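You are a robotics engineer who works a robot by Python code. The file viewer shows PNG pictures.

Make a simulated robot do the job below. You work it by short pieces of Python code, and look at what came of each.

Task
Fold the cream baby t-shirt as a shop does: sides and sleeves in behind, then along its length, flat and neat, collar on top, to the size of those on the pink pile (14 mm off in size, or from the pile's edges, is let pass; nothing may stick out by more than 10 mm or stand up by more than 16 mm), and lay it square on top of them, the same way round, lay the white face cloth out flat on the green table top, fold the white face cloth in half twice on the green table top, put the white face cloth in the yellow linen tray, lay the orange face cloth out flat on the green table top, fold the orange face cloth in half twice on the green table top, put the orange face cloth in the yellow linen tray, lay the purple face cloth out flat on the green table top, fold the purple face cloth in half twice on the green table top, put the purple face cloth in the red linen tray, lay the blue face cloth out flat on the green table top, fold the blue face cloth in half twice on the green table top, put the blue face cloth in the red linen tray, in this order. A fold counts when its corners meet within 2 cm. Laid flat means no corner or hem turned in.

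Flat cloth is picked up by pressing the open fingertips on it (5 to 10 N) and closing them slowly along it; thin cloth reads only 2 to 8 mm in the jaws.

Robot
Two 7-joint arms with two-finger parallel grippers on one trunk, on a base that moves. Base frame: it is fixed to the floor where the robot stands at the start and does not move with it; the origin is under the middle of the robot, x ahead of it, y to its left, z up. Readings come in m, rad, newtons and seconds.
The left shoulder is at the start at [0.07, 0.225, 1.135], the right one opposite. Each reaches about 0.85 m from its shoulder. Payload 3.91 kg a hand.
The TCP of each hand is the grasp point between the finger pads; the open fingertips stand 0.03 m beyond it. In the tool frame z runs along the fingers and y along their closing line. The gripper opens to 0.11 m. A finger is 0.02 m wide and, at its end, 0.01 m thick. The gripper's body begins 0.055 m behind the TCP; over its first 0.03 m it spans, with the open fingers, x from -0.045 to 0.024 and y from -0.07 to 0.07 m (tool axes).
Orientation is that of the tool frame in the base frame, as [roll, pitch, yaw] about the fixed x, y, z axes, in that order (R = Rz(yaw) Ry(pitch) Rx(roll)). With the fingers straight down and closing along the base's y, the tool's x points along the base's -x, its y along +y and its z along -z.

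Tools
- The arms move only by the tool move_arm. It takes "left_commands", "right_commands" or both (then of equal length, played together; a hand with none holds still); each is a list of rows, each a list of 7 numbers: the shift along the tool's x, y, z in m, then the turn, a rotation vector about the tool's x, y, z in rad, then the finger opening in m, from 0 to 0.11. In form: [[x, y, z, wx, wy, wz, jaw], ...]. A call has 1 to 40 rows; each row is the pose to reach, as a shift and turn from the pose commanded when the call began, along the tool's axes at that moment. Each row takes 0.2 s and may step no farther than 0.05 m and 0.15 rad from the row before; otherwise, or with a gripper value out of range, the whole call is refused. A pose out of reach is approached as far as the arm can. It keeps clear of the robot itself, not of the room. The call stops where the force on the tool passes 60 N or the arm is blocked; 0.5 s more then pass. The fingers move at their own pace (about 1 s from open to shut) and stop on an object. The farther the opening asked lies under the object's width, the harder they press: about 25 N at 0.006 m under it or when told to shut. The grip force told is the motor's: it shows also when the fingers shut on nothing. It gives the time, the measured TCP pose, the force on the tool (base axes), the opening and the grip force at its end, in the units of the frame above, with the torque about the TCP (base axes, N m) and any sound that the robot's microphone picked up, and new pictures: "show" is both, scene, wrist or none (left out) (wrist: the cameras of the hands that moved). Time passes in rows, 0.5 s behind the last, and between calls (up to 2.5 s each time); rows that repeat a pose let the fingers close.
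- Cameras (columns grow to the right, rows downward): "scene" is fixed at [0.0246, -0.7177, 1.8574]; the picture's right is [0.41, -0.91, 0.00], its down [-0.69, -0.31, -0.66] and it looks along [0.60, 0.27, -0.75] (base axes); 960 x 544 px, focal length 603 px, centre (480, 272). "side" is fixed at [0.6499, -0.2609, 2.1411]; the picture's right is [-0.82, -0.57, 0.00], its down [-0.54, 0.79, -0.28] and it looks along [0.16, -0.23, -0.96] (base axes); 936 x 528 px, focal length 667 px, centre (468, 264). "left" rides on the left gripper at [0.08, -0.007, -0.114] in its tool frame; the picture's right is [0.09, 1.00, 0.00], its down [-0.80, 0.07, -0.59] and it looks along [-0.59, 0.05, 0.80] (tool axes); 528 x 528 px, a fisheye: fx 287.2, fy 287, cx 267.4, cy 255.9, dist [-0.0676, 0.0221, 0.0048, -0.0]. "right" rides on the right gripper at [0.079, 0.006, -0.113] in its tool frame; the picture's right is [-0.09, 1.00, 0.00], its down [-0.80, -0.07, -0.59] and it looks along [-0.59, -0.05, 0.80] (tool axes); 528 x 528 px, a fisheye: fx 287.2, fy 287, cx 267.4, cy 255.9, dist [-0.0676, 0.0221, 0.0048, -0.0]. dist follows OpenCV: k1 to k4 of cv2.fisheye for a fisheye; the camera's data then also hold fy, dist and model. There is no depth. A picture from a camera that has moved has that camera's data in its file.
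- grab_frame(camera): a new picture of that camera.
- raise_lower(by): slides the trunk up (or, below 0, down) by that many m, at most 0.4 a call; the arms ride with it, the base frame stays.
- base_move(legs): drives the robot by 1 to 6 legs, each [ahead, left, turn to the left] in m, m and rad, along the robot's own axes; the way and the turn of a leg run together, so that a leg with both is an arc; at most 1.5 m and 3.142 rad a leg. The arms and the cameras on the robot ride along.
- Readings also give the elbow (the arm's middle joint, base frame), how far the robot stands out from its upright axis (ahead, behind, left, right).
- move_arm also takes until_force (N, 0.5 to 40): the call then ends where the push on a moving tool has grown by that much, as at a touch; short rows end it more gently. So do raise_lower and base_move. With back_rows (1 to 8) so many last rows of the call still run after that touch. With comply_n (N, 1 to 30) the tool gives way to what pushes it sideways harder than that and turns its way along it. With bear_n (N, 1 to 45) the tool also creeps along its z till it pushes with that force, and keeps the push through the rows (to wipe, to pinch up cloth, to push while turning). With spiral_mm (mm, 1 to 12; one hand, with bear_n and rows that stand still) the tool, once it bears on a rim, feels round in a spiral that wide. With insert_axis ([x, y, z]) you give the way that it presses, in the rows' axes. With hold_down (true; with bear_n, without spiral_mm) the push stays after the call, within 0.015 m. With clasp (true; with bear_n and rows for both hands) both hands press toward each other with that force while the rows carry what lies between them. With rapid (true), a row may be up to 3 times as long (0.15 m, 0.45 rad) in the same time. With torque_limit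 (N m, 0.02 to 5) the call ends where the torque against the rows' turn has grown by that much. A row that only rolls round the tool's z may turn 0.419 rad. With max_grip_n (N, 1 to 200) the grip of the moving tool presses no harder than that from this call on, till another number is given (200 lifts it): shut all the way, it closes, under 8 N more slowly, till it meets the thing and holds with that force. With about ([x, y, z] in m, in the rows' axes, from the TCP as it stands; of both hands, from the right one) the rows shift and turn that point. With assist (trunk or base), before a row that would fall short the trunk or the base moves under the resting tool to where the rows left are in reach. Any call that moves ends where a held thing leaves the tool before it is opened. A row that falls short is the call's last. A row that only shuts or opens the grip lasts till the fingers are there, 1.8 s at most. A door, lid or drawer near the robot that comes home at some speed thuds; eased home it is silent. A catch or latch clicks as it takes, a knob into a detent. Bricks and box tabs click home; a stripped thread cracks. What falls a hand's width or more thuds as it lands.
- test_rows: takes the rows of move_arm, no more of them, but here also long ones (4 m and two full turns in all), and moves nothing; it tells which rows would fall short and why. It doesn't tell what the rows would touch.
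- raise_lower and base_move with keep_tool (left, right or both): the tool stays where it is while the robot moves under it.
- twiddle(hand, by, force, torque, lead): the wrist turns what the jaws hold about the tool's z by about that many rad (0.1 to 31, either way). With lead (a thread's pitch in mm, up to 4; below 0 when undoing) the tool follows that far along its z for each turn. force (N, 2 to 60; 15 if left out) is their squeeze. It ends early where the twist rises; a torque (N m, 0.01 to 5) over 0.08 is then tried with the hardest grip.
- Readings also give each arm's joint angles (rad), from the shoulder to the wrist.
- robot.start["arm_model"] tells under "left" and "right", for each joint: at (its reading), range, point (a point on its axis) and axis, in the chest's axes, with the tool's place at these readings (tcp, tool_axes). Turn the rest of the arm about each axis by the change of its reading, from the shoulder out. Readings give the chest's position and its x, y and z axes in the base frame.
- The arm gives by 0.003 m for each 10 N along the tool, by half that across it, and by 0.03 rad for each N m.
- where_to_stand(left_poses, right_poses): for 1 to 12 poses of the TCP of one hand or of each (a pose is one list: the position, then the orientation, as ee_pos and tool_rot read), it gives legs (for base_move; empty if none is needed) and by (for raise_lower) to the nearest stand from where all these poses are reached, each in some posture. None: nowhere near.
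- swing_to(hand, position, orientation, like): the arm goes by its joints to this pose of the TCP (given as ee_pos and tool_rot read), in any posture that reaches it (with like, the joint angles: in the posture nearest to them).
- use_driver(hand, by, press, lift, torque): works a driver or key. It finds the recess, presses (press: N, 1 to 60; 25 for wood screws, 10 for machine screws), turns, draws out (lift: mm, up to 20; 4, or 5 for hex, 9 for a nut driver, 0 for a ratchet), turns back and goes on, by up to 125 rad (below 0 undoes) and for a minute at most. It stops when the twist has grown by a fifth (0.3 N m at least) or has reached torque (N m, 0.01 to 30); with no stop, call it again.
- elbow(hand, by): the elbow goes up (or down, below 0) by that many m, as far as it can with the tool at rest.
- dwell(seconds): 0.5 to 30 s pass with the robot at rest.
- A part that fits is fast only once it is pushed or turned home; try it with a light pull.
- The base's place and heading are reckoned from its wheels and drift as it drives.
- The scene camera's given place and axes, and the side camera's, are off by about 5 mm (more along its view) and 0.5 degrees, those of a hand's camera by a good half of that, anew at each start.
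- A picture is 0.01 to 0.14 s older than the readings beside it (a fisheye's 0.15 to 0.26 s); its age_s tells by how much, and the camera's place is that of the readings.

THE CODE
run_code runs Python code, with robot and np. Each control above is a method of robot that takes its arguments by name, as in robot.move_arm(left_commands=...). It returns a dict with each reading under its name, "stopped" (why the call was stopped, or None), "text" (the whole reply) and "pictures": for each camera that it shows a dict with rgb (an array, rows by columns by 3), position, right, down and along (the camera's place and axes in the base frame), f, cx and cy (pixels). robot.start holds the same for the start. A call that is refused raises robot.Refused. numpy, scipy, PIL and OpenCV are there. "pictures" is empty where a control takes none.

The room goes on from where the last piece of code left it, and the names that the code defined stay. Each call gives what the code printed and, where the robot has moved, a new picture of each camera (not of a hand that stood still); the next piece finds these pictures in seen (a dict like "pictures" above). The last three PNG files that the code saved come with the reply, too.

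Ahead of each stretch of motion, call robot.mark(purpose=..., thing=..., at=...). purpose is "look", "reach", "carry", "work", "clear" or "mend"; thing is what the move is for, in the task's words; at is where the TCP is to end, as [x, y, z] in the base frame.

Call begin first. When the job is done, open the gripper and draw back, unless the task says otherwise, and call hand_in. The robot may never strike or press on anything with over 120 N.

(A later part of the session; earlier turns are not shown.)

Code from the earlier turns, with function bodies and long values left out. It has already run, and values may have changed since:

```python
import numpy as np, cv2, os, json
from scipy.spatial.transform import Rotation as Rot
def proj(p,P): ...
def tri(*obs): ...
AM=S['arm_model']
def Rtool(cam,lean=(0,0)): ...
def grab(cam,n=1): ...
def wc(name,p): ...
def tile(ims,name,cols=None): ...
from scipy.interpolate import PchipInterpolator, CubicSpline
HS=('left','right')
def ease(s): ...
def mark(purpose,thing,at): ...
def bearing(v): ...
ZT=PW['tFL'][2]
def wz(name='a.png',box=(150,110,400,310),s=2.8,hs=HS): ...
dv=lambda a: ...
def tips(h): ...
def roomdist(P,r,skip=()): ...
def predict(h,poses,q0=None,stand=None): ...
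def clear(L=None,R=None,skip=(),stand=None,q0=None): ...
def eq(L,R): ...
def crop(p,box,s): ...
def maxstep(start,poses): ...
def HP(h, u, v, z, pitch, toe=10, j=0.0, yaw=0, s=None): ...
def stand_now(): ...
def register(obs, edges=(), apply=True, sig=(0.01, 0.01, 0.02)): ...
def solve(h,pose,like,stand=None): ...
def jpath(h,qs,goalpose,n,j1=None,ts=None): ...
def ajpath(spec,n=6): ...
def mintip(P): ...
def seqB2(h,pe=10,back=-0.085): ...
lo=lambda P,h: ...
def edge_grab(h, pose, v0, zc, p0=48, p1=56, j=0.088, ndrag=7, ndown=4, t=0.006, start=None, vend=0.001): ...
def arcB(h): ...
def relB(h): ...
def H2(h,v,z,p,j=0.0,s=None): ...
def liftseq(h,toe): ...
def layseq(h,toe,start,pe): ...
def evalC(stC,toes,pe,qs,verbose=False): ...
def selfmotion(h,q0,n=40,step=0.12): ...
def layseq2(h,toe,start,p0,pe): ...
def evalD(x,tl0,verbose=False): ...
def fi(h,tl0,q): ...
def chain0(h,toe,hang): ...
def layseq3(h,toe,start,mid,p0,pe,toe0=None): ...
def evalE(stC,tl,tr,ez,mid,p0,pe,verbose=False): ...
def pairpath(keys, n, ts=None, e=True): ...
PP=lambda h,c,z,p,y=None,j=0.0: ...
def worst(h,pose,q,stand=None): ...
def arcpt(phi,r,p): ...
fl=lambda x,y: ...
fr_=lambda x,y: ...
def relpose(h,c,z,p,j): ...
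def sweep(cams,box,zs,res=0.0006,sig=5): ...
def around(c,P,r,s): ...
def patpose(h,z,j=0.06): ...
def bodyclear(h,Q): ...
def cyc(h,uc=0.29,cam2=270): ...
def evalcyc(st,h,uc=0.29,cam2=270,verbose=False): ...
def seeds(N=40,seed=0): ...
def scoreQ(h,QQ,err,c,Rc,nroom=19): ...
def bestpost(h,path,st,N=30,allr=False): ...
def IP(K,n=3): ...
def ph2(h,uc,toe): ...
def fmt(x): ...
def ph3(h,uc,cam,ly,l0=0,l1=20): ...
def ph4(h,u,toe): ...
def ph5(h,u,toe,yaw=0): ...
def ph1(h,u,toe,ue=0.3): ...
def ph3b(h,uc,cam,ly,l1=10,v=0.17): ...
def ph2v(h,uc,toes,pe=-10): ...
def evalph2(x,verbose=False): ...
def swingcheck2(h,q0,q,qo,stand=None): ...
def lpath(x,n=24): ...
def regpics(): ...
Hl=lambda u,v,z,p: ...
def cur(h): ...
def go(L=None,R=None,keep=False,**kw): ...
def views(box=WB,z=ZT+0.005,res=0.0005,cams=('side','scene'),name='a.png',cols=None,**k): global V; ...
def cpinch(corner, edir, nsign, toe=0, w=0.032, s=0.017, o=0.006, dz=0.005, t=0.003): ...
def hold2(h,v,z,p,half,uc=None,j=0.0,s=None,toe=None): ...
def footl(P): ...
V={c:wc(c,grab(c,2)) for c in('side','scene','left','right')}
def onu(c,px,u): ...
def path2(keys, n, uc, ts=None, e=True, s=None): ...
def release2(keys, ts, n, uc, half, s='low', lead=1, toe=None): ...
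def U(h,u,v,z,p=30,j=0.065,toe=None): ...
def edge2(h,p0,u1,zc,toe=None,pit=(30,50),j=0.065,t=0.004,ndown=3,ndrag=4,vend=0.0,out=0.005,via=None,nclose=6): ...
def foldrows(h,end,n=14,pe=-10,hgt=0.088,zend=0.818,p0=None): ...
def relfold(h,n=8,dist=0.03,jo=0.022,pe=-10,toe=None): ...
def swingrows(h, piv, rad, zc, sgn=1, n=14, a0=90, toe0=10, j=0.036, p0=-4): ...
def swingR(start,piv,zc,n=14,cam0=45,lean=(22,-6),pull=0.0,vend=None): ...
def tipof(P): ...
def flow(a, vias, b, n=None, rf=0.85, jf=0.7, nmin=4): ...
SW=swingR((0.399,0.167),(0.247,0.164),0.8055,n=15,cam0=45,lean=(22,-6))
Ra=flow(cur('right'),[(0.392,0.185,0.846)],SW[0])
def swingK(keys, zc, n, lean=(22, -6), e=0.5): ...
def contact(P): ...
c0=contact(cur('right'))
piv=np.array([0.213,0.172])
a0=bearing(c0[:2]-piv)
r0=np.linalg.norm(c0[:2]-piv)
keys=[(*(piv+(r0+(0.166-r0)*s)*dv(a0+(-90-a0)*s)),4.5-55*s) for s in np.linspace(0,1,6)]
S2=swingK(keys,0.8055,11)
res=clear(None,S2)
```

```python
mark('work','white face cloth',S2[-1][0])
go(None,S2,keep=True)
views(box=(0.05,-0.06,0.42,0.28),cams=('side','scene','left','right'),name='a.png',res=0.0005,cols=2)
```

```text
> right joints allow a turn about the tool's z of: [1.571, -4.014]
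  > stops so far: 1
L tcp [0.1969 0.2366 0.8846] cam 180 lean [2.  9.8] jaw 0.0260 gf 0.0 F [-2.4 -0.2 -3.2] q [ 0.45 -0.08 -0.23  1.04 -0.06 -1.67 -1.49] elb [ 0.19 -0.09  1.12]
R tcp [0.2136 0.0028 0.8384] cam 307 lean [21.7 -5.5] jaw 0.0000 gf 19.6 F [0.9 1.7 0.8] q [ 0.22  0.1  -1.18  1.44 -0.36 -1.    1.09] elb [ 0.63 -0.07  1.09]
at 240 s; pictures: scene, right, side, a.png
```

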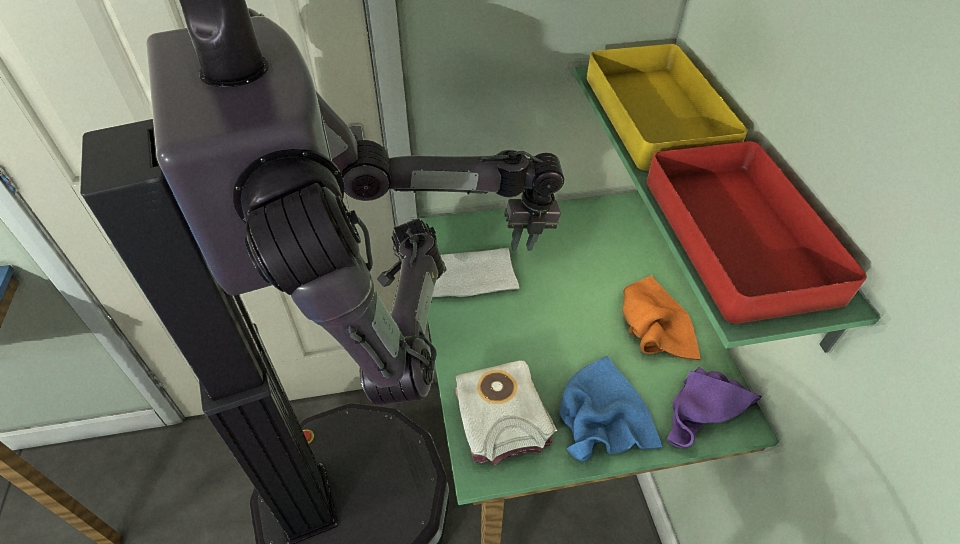

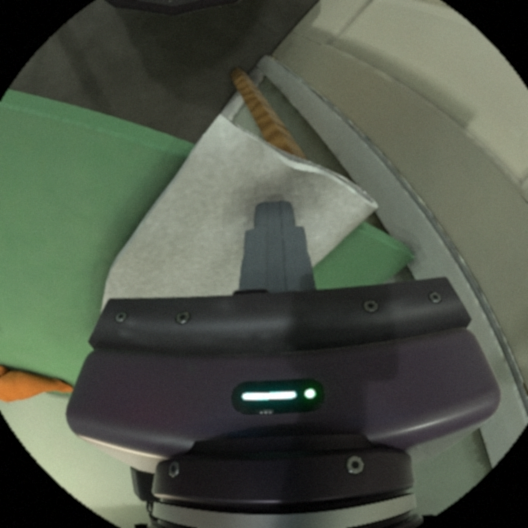

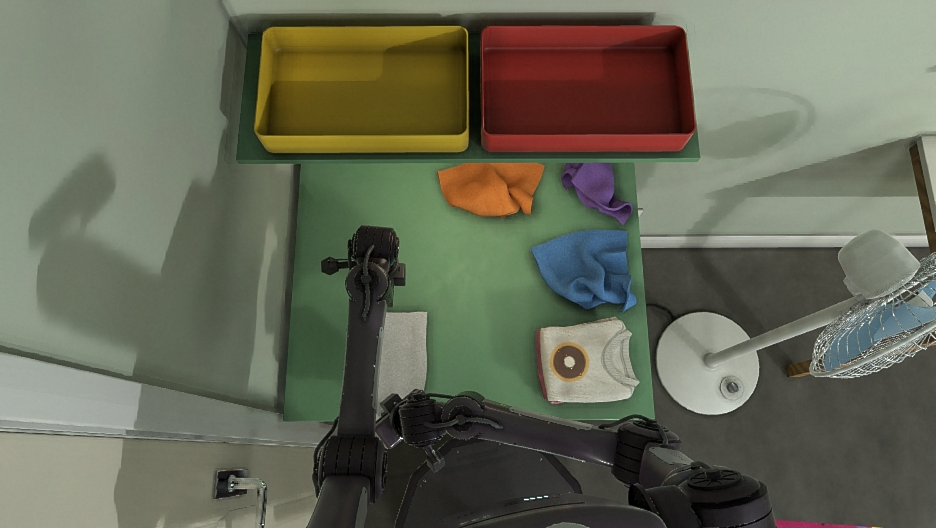

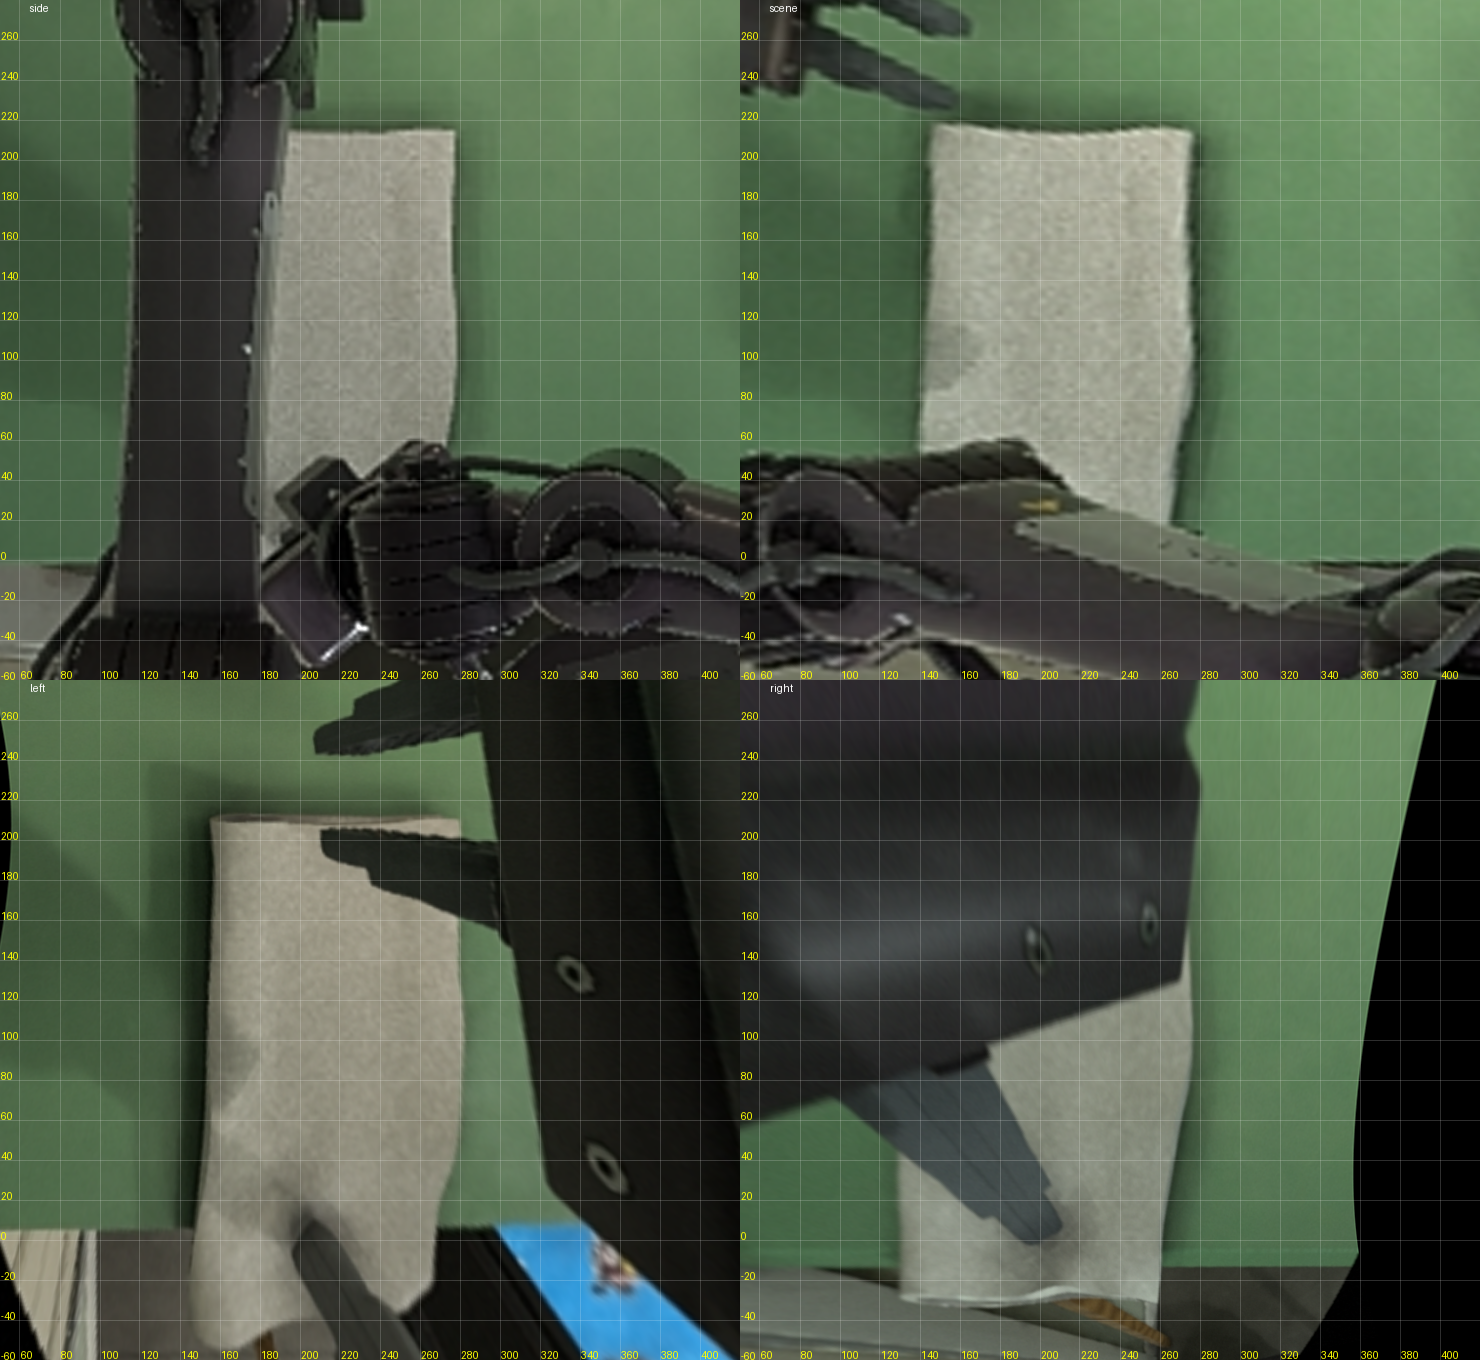

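```python
LIM={h:np.array([j['range'] for j in robot.start['arm_model'][h]['joint']]) if 'joint' in robot.start['arm_model'][h] else None for h in HS}
print(robot.start['arm_model']['left'].keys() if isinstance(robot.start['arm_model']['left'],dict) else type(robot.start['arm_model']['left']))
```

```text
dict_keys(['at', 'range', 'point', 'axis', 'slides', 'tcp', 'tool_axes', 'ax', 'pt', 'lo', 'hi'])
at 240 s; pictures: none, as the robot has not moved
```

```python
def margins(h,poses,q0=None,stand=None):
    Q,P,r,e=predict(h,poses,q0,stand);m=AM[h];mar=np.minimum(Q-m['lo'],m['hi']-Q);i=np.unravel_index(mar.argmin(),mar.shape)
    bc=bodyclear(h,Q);d=roomdist(P,r)
    return 'mar %.2f@%d j%d body %.3f@%d err %.3f '%(mar.min(),i[0],i[1],bc.min(),bc.argmin(),e)+' '.join('%s %.3f'%(k,v.min()) for k,v in d.items() if v.min()<0.05)+' q '+str(np.round(Q[-1],2))
def closerows(h,u,v,zc,toe,p=50,j=0.065,t=0.004,out=0.005,nclose=6,dz=0.004):
    js=list(np.linspace(j,0.0,nclose+1)[1:]);prev=[j]+js;o=[]
    for i in range(nclose+2):
        s=min(1,(i+1)/(nclose-1));pp,R,_=U(h,u,v-out*s,zc+dz*s,p,max(js[min(i,nclose-1)],t),toe);o.append((pp,R,prev[min(i,nclose)]))
    return o+[o[-1]]*2
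def foldfrom(h,t,end,toe,n=14,pe=-10,hgt=0.088,zend=0.824,p0=50):
    d=end[1]-t[1];k=hgt/0.088
    K=np.array([(t[1],t[2],p0),(t[1]+0.06*d,ZT+0.036*k,p0-3),(t[1]+0.26*d,ZT+0.076*k,p0-14),(t[1]+0.52*d,ZT+hgt+0.002,(p0+pe)/2),(t[1]+0.79*d,ZT+0.064*k+max(0,zend-0.824),pe+10),(end[1],zend,pe)])
    dd=np.linalg.norm(np.diff(K[:,:2],axis=0),axis=1);ts=np.r_[0,np.cumsum(dd)]/dd.sum();s=np.arange(1,n+1)/n;s=0.55*ease(s)+0.45*s
    return [HP(h,t[0]+(end[0]-t[0])*(x[0]-t[1])/d,x[0],x[1],x[2],toe) for x in PchipInterpolator(ts,K)(s)]
for toe in(-2,0,3):
  for pe in(-10,-20):
    A=flow(cur('left'),[(0.2,0.05,0.86)],U('left',0.203,0.0,0.808,50,0.065,toe))
    C=closerows('left',0.203,0.0,0.808,toe,t=0.007)
    F=foldfrom('left',tipof(C[-1]),(0.211,0.186),toe,pe=pe,zend=0.829)
    print(toe,pe,len(A),margins('left',A+C),'|',margins('left',A+C+F))
```

```text
-2 -10 11 mar 0.35@0 j1 body 0.025@0 err 0.000  q [-0.75  0.46 -0.5   1.82  0.41 -0.14 -1.35] | mar 0.33@32 j5 body 0.021@34 err 0.000  q [ 0.3  -0.06 -0.27  1.16 -0.05 -1.65 -1.46]
-2 -20 11 mar 0.35@0 j1 body 0.025@0 err 0.000  q [-0.75  0.46 -0.5   1.82  0.41 -0.14 -1.35] | mar 0.20@31 j5 body 0.019@33 err 0.000  q [ 0.46 -0.11 -0.24  0.91 -0.05 -1.74 -1.48]
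0 -10 11 mar 0.35@0 j1 body 0.025@0 err 0.000  q [-0.8   0.39 -0.37  1.83  0.26 -0.11 -1.41] | mar 0.32@34 j1 body 0.018@33 err 0.000  q [ 0.3  -0.08 -0.21  1.16 -0.13 -1.65 -1.43]
0 -20 11 mar 0.35@0 j1 body 0.025@0 err 0.000  q [-0.8   0.39 -0.37  1.83  0.26 -0.11 -1.41] | mar 0.20@31 j5 body 0.015@31 err 0.000  q [ 0.45 -0.12 -0.18  0.91 -0.13 -1.74 -1.43]
3 -10 11 mar 0.30@15 j0 body 0.024@0 err 0.000  q [-0.85  0.25 -0.2   1.84  0.02 -0.09 -1.49] | mar 0.29@22 j0 body 0.013@32 err 0.000  q [ 0.3  -0.1  -0.12  1.15 -0.26 -1.65 -1.37]
3 -20 11 mar 0.30@15 j0 body 0.024@0 err 0.000  q [-0.85  0.25 -0.2   1.84  0.02 -0.09 -1.49] | mar 0.19@31 j5 body 0.007@31 err 0.000  q [ 0.46 -0.13 -0.1   0.9  -0.24 -1.73 -1.37]
at 240 s; pictures: none, as the robot has not moved
```

```python
WAITR=HP('right',0.50,0.19,0.94,20,18,0.0)
cr=cur('right');t0=tipof(cr)
Rr=flow(cr,[t0+[0.004,0,0.03],t0+[0.07,0.02,0.085],(0.42,0.12,0.935)],WAITR,n=14,rf=1.0)
# hold the turn until the tips are off the cloth
A=flow(cur('left'),[(0.2,0.08,0.872),(0.203,-0.014,0.842)],U('left',0.203,0.0,0.8105,50,0.065,-2),n=13,rf=0.8)
L=[cur('left')]*3+A;L,Rr=eq(L,Rr)
for x,y in zip(L,Rr):print(np.round(x[0]+x[1]@np.array([0,-x[2]/2-0.0085,0.03]),3),np.round(tipof(y),3))
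res=clear(L,Rr);print(maxstep(cur('left'),L),maxstep(cr,Rr));print(margins('right',Rr));print(margins('left',L))
```

```text
[0.196 0.21  0.859] [0.203 0.008 0.823]
[0.196 0.21  0.859] [0.207 0.008 0.841]
[0.196 0.21  0.859] [0.219 0.011 0.861]
[0.196 0.198 0.86 ] [0.246 0.019 0.881]
[0.197 0.179 0.863] [0.277 0.03  0.897]
[0.197 0.154 0.864] [0.308 0.045 0.909]
[0.198 0.126 0.864] [0.341 0.064 0.92 ]
[0.199 0.095 0.861] [0.374 0.087 0.928]
[0.2   0.063 0.857] [0.406 0.109 0.933]
[0.201 0.03  0.851] [0.434 0.131 0.936]
[ 0.202 -0.007  0.839] [0.458 0.151 0.938]
[ 0.203 -0.035  0.823] [0.477 0.168 0.939]
[ 0.203 -0.043  0.807] [0.492 0.182 0.94 ]
[ 0.203 -0.045  0.786] [0.5  0.19 0.94]
[ 0.203 -0.047  0.766] [0.5  0.19 0.94]
[ 0.203 -0.047  0.754] [0.5  0.19 0.94]
  left {'wall': '0.050@11/5'} err 0.000 end q [-0.73  0.46 -0.53  1.73  0.43 -0.07 -1.32] elb [ 0.11 -0.43  1.16]
  right {} err 0.000 end q [ 0.09  0.87 -0.51  2.05 -0.97 -0.75  0.42] elb [ 0.84 -0.06  1.18]
  arms 0.027
0.9232174875413349 0.9016381143317205
mar 0.33@8 j4 body 0.029@2 err 0.000  q [ 0.09  0.87 -0.51  2.05 -0.97 -0.75  0.42]
mar 0.32@2 j1 body 0.024@0 err 0.000 wall 0.050 q [-0.73  0.46 -0.53  1.73  0.43 -0.07 -1.32]
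at 240 s; pictures: none, as the robot has not moved
```

```python
def armsd(L,R):
    a,b=predict('left',L),predict('right',R);return np.round((np.linalg.norm(a[1][:,:,None]-b[1][:,None],axis=-1)-a[2][:,None]-b[2][None]).min((1,2)),3)
Rr=flow(cr,[t0+[0.006,0,0.025],t0+[0.08,0.02,0.07],(0.42,0.12,0.93)],WAITR,n=13,rf=1.0)
L=[cur('left')]*4+A;L,Rr=eq(L,Rr)
print(armsd(L,Rr),maxstep(cr,Rr))
assert armsd(L,Rr).min()>0.028 and maxstep(cr,Rr)<1.08
mark('reach','white face cloth',L[-1][0])
go(L,Rr)
views(box=(0.05,-0.06,0.42,0.28),cams=('side','scene','left'),name='a.png',res=0.0006,cols=3)
wz('b.png',hs=('left',),box=(100,60,460,330))
```

```text
[0.037 0.031 0.04  0.065 0.078 0.095 0.119 0.137 0.159 0.191 0.221 0.258 0.29  0.303 0.312 0.319 0.323] 0.9376400698087729
  > left joints allow a turn about the tool's z of: [1.92, -2.443]
  > right joints allow a turn about the tool's z of: [3.491, -3.665]
  > stops so far: 1
L tcp [ 0.204  -0.0437  0.8063] cam 182 lean [  2.  -49.8] jaw 0.0650 gf 0.1 F [-1.9 -2.8 -2.5] q [-0.78  0.37 -0.41  1.75  0.32 -0.05 -1.4 ] elb [ 0.14 -0.45  1.17]
R tcp [0.5095 0.1802 0.9673] cam 7 lean [ 18.2 -19. ] jaw 0.0000 gf 19.6 F [ 0.9  0.8 -0.9] q [ 0.19  0.95 -0.64  2.06 -0.92 -0.72  0.48] elb [ 0.86 -0.05  1.2 ]
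at 244 s; pictures: scene, right, left, side, a.png, b.png
```

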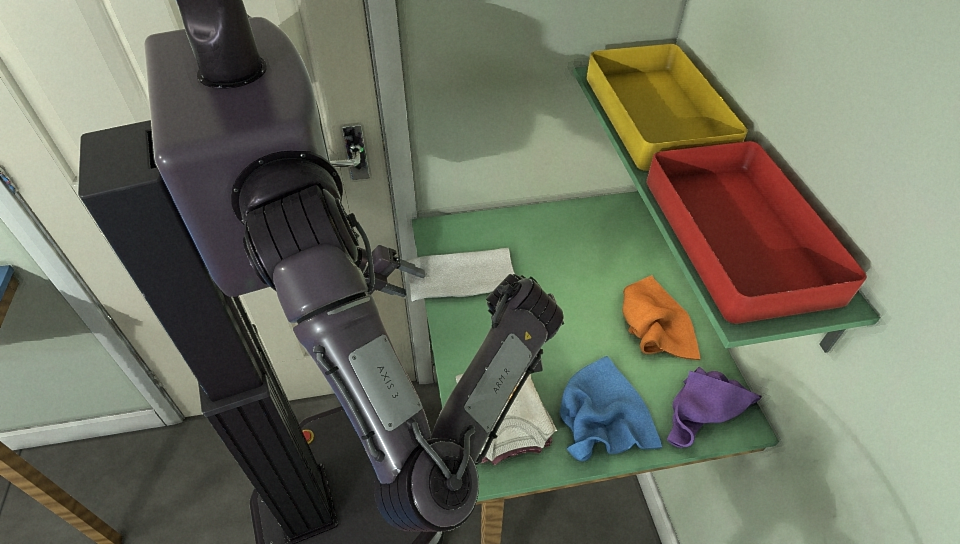

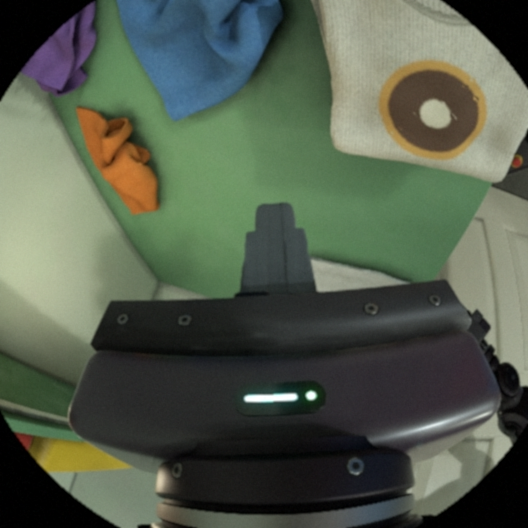

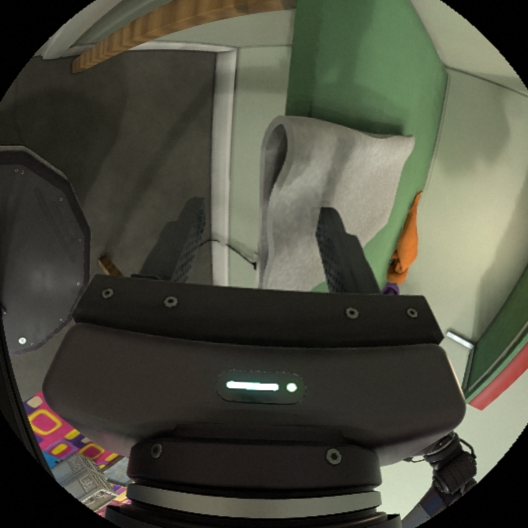

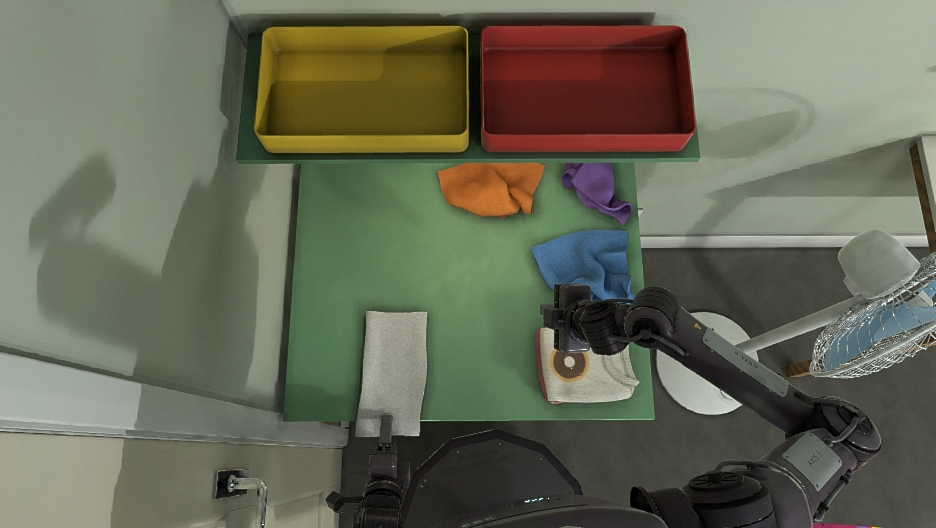

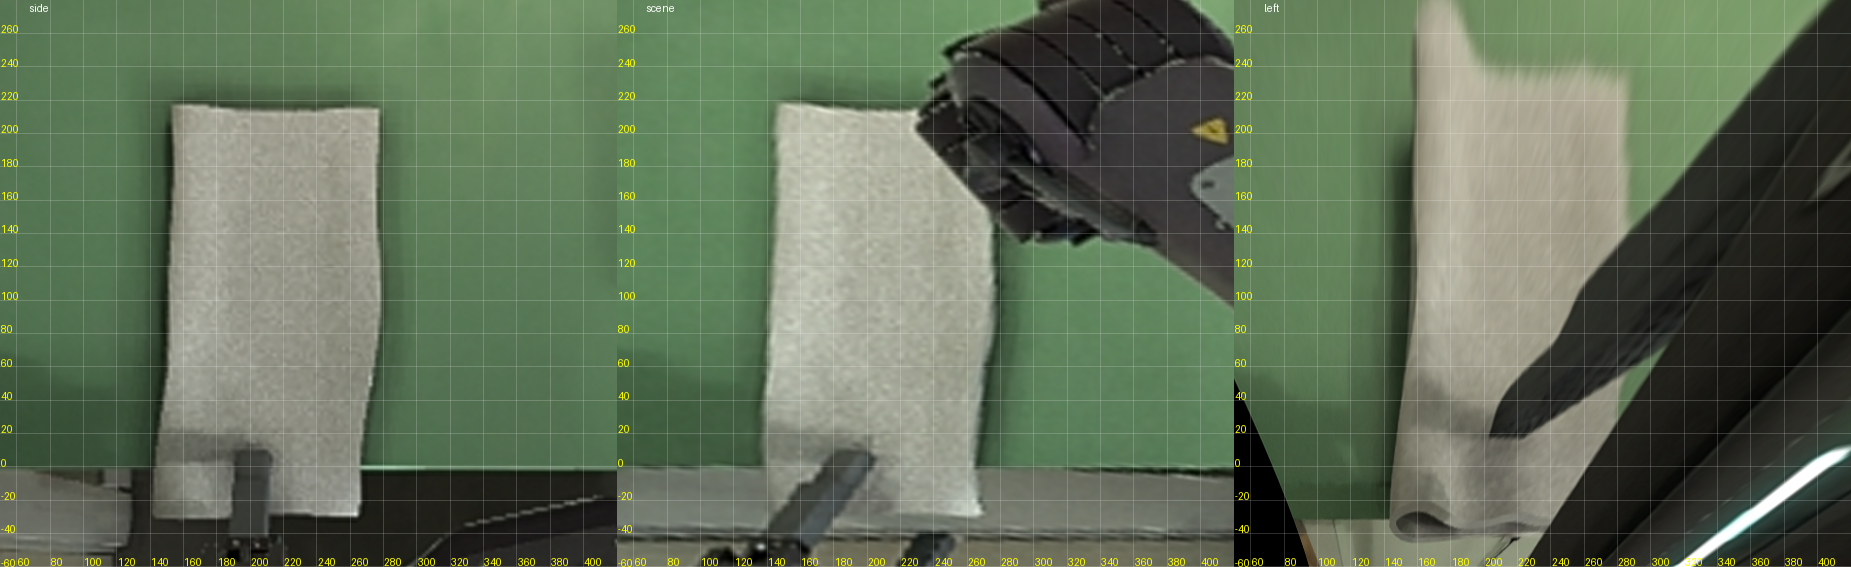

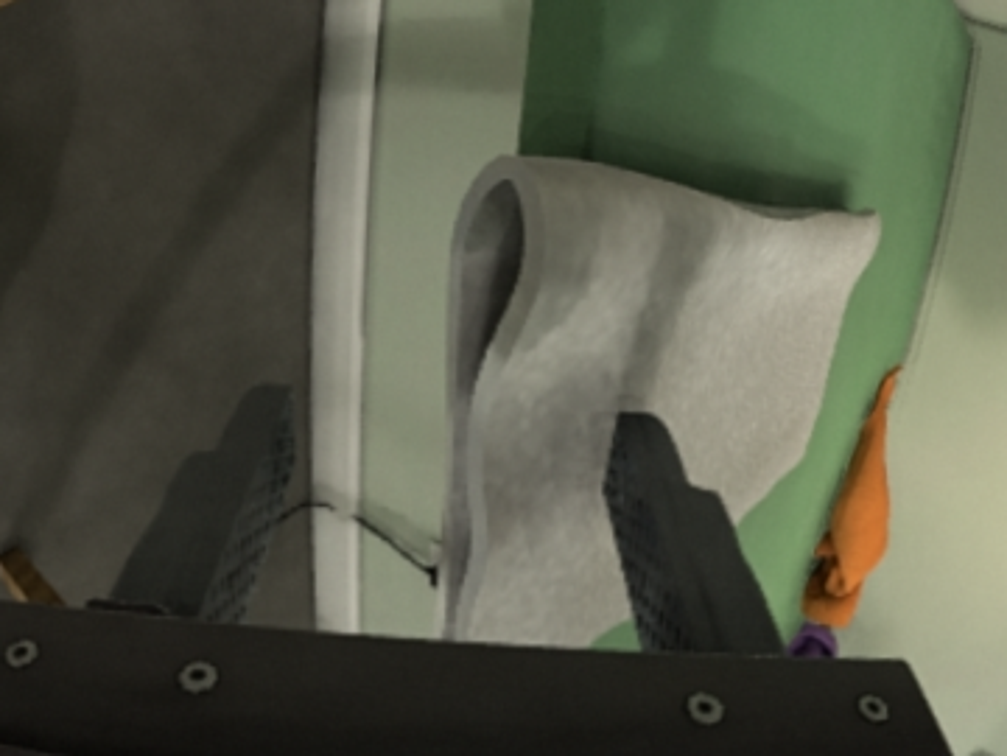

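```python
C=closerows('left',0.204,0.0,0.8095,-2,t=0.007,dz=0.001)
F=foldfrom('left',tipof(C[-1]),(0.2135,0.186),-2,n=15,pe=-14,zend=0.829)
print(margins('left',C+F),maxstep(cur('left'),C+F))
mark('work','white face cloth',F[-1][0])
go(C[:-1]+F[:11])
views(box=(0.05,-0.02,0.42,0.30),cams=('side','scene'),name='a.png',res=0.0005)
```

```text
mar 0.27@21 j5 body 0.019@24 err 0.000  q [ 0.37 -0.09 -0.29  1.06  0.08 -1.69 -1.57] 1.0753101458831986
  > left joints allow a turn about the tool's z of: [2.443, -1.222]
  > stops so far: 1
L tcp [0.2138 0.1495 0.897 ] cam 179 lean [2.2 4.8] jaw 0.0143 gf 21.9 F [-2.4 -1.3 -2.5] q [ 0.09  0.01 -0.32  1.56  0.07 -1.72 -1.54] elb [ 0.19 -0.2   1.08]
R tcp [0.51   0.1805 0.967 ] cam 7 lean [ 18.2 -19. ] jaw 0.0000 gf 19.2 F [ 0.2  2.  -1.9] q [ 0.18  0.95 -0.64  2.07 -0.92 -0.72  0.48] elb [ 0.86 -0.05  1.2 ]
at 249 s; pictures: scene, left, side, a.png
```

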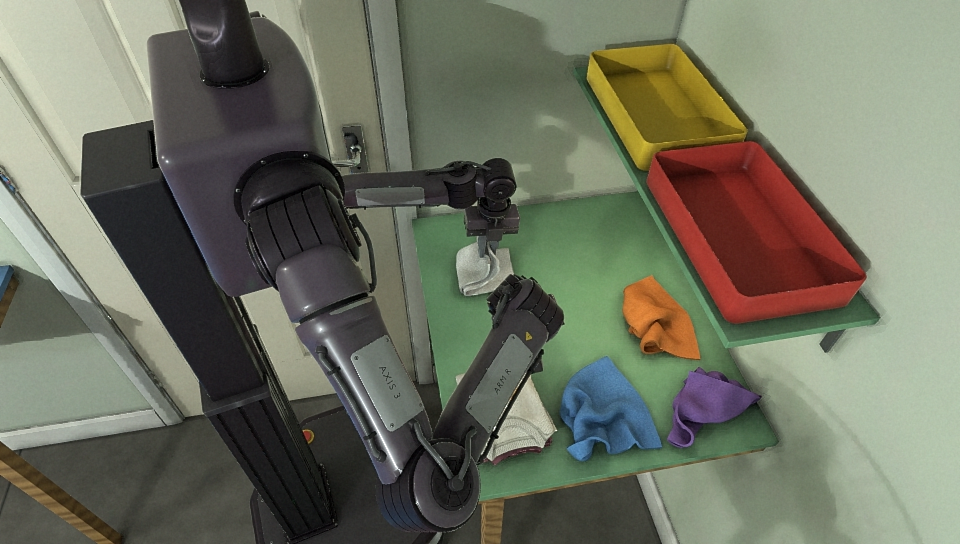

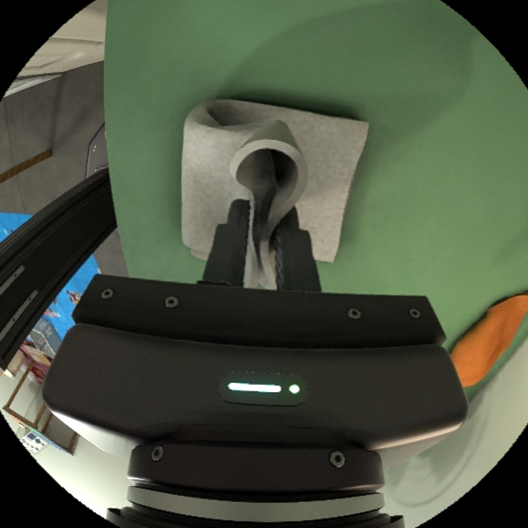

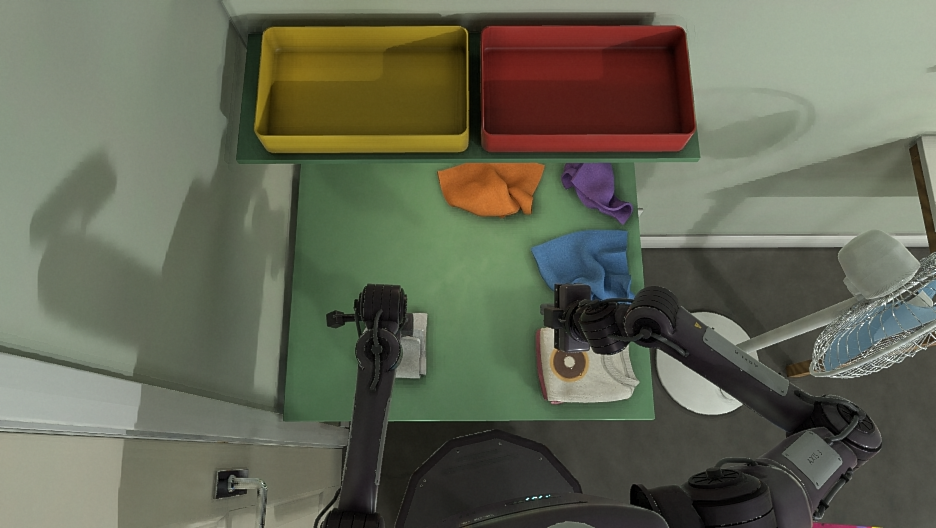

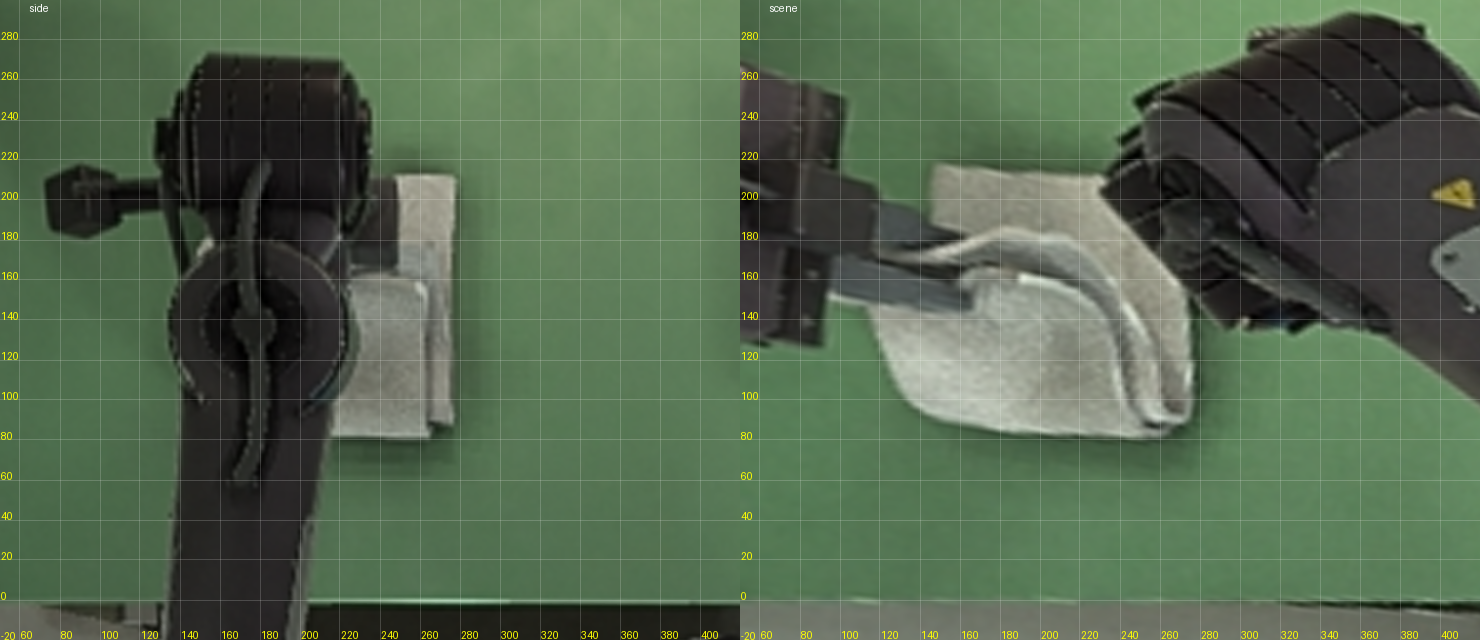

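```python
tile([crop(V['left'],(170,80,390,300),4.2),around(V['scene'],(0.21,0.15,0.84),45,10.2)],'a.png')
print(tips('left'))
crop(V['side'],(350,290,450,390),8).save('b.png')
```

```text
[[0.2125 0.1314 0.8684]
 [0.2125 0.1399 0.8677]
 [0.2126 0.1541 0.8665]
 [0.2127 0.1626 0.8658]]
at 249 s; pictures: a.png, b.png
```

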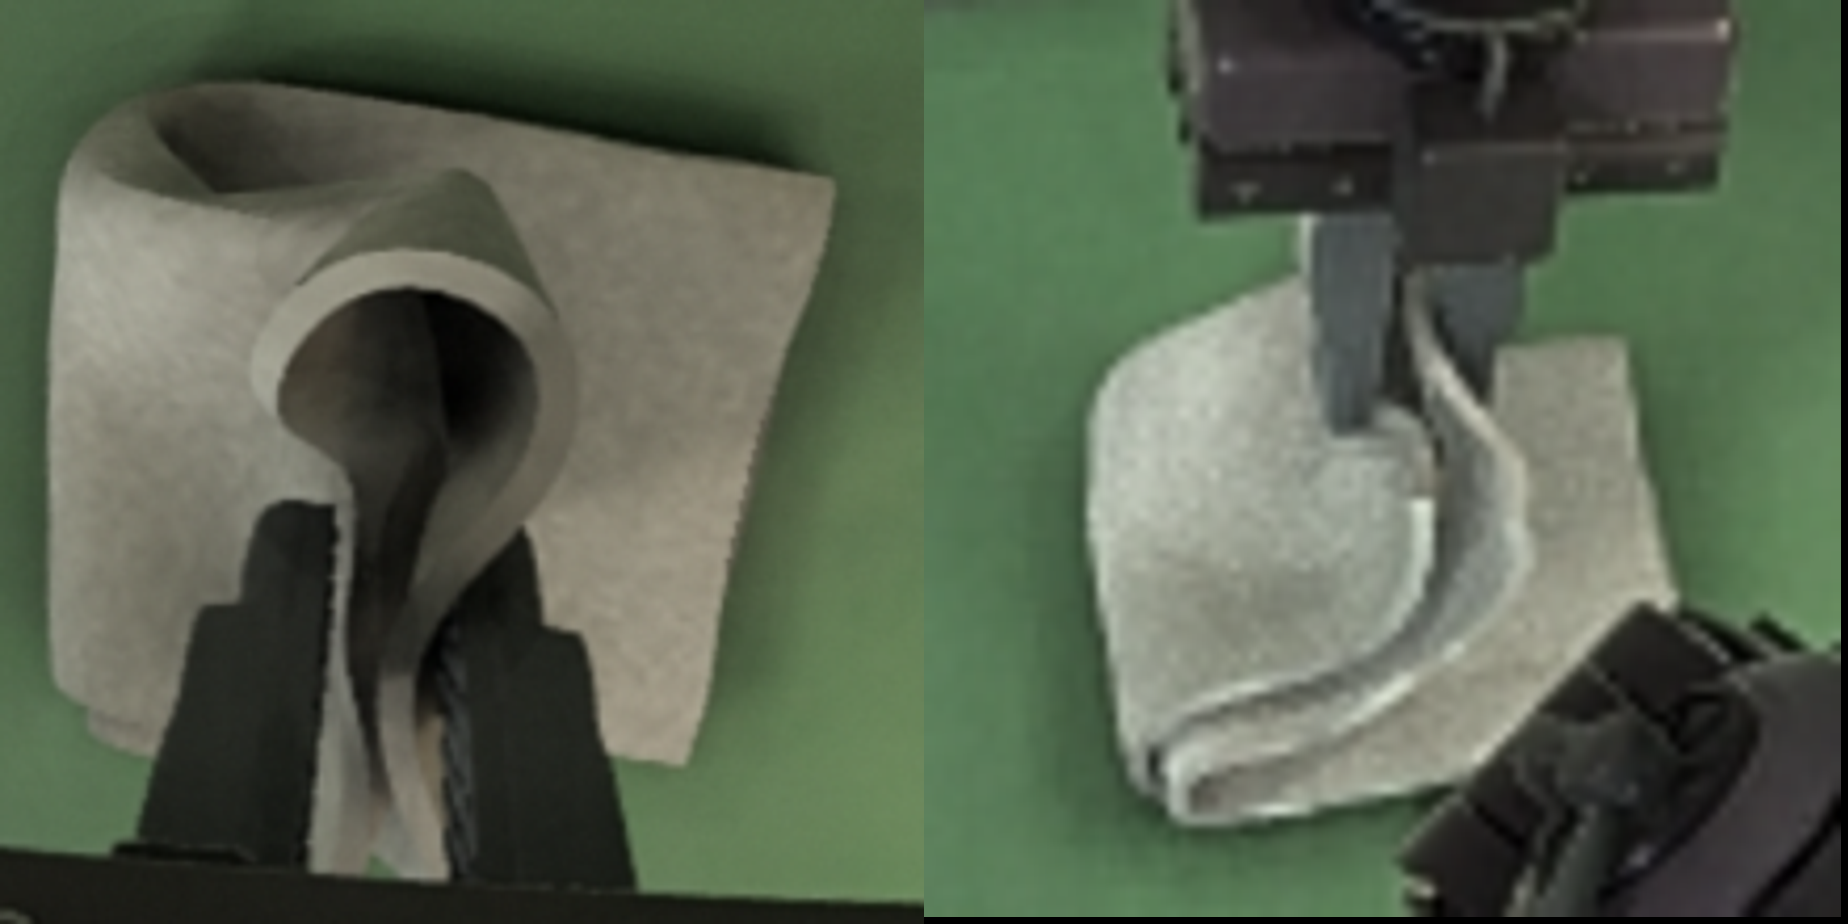

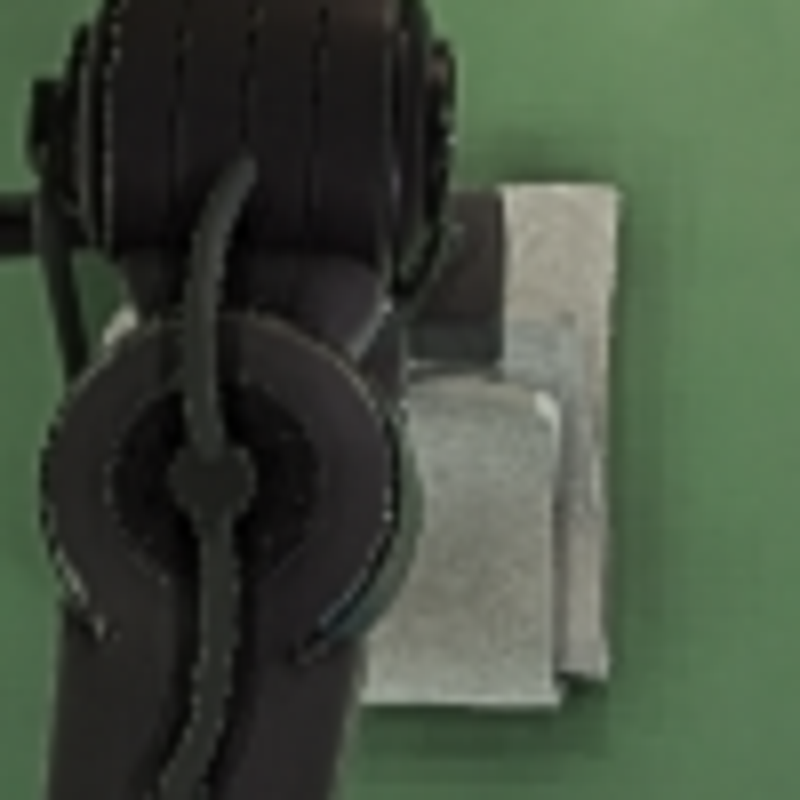

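```python
x,y=proj(V['scene'],(0.21,0.15,0.84));o=np.array([int(x-45),int(y-45)])
sc=lambda a,b:o+(np.array([a-924,b])+.5)/10.2-.5
sd=lambda a,b:np.array([350,290])+(np.array([a,b])+.5)/8-.5
for nm,a,b in[('outer1',(1425,500),(552,402)),('outer2',(1405,420),(552,402)),('outer3',(1405,420),(500,380)),('inner1',(1520,470),(570,320)),('inner2',(1525,540),(570,320)),('inner3',(1410,280),(570,320))]:
    P,e=tri((V['scene'],sc(*a)),(V['side'],sd(*b)));print(nm,np.round(P,4),np.round(e,4))
ims=[]
for k in range(1):
    c=wc('scene',grab('scene',8));s=wc('side',grab('side',8))
tile([crop(c,(450,225,520,300),12),crop(s,(385,305,440,385),11.2)],'a.png')
# left camera looking along the hem
crop(wc('left',grab('left',4)),(215,120,325,300),5.5).save('b.png')
```

```text
outer1 [0.2679 0.1432 0.8921] [0.0013 0.0013]
outer2 [0.2698 0.1383 0.9199] [0.0011 0.0011]
outer3 [0.2567 0.1435 0.9057] [0.0013 0.0013]
inner1 [0.2726 0.1615 0.9026] [0.0021 0.0021]
inner2 [0.271  0.1648 0.8785] [0.001 0.001]
inner3 [0.2769 0.1426 0.9695] [0.0044 0.0044]
at 249 s; pictures: a.png, b.png
```

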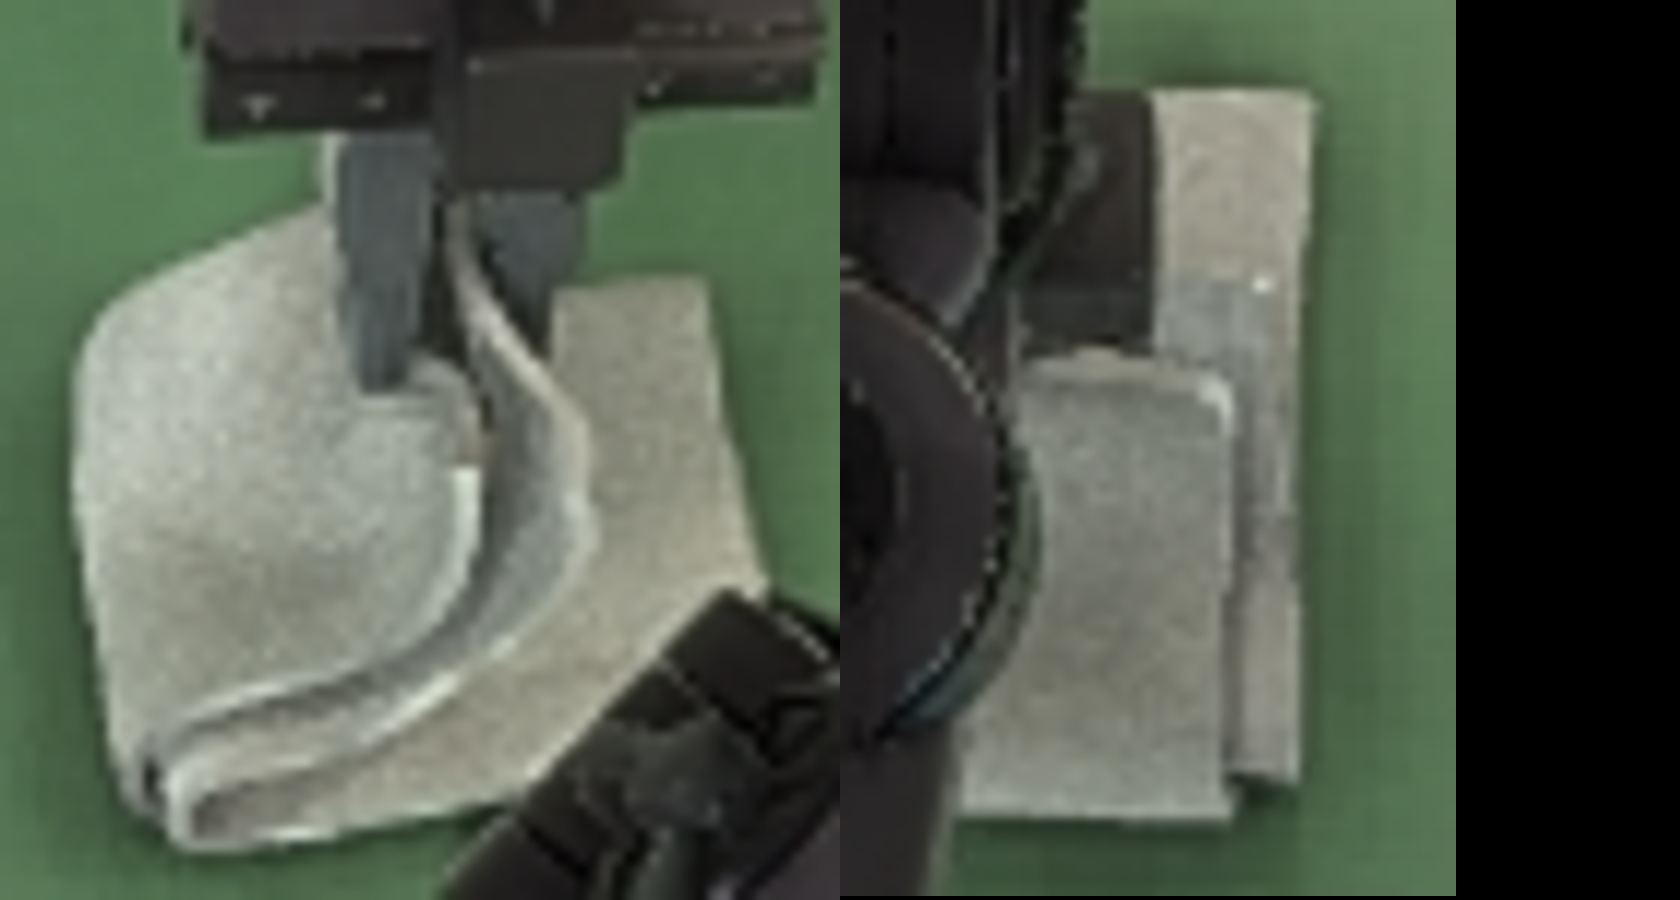

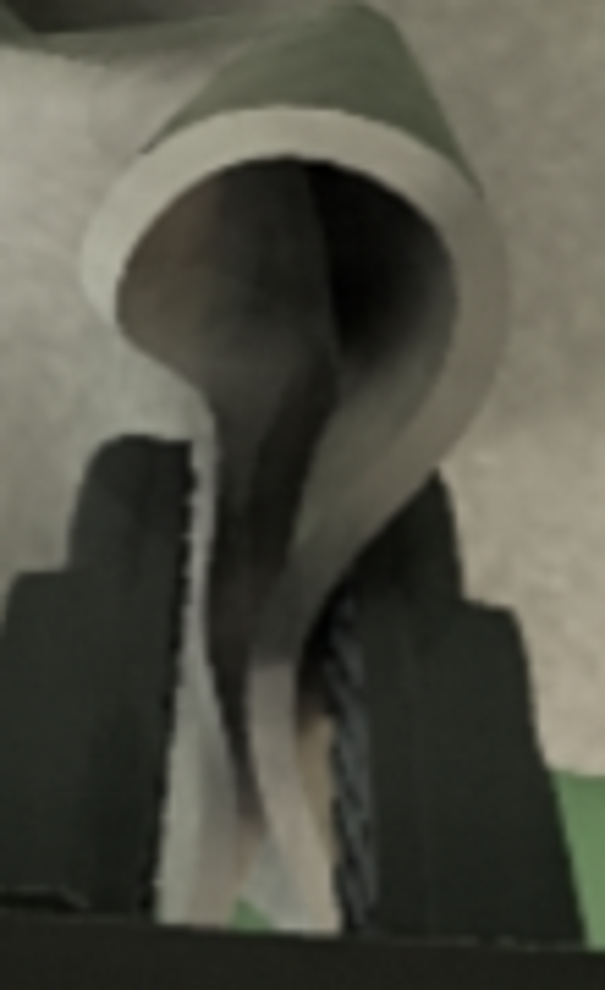

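```python
F2=[(p+np.array([0.002*(i+1)/4,0,0]),R,j) for i,(p,R,j) in enumerate(F[11:])]
go(F2)
views(box=(0.08,0.03,0.36,0.30),cams=('side','scene'),name='a.png',res=0.0004)
tile([crop(V['left'],(150,80,390,300),4),around(V['scene'],(0.21,0.15,0.82),45,9.7)],'b.png')
print(tips('left'))
```

```text
> left joints allow a turn about the tool's z of: [2.967, -1.571]
  > stops so far: 1
L tcp [0.2166 0.1935 0.8578] cam 180 lean [ 2.  13.8] jaw 0.0059 gf 18.3 F [-2.4 -1.6 -2.6] q [ 0.35 -0.08 -0.28  1.1   0.05 -1.7  -1.54] elb [ 0.2  -0.12  1.1 ]
R tcp [0.5099 0.18   0.9673] cam 7 lean [ 18.2 -19. ] jaw 0.0000 gf 19.3 F [0.9 2.8 0.3] q [ 0.18  0.95 -0.64  2.07 -0.92 -0.72  0.49] elb [ 0.86 -0.05  1.2 ]
[[0.2156 0.1752 0.8314]
 [0.2156 0.1835 0.8294]
 [0.2155 0.1892 0.828 ]
 [0.2154 0.1974 0.826 ]]
at 251 s; pictures: scene, left, side, a.png, b.png
```

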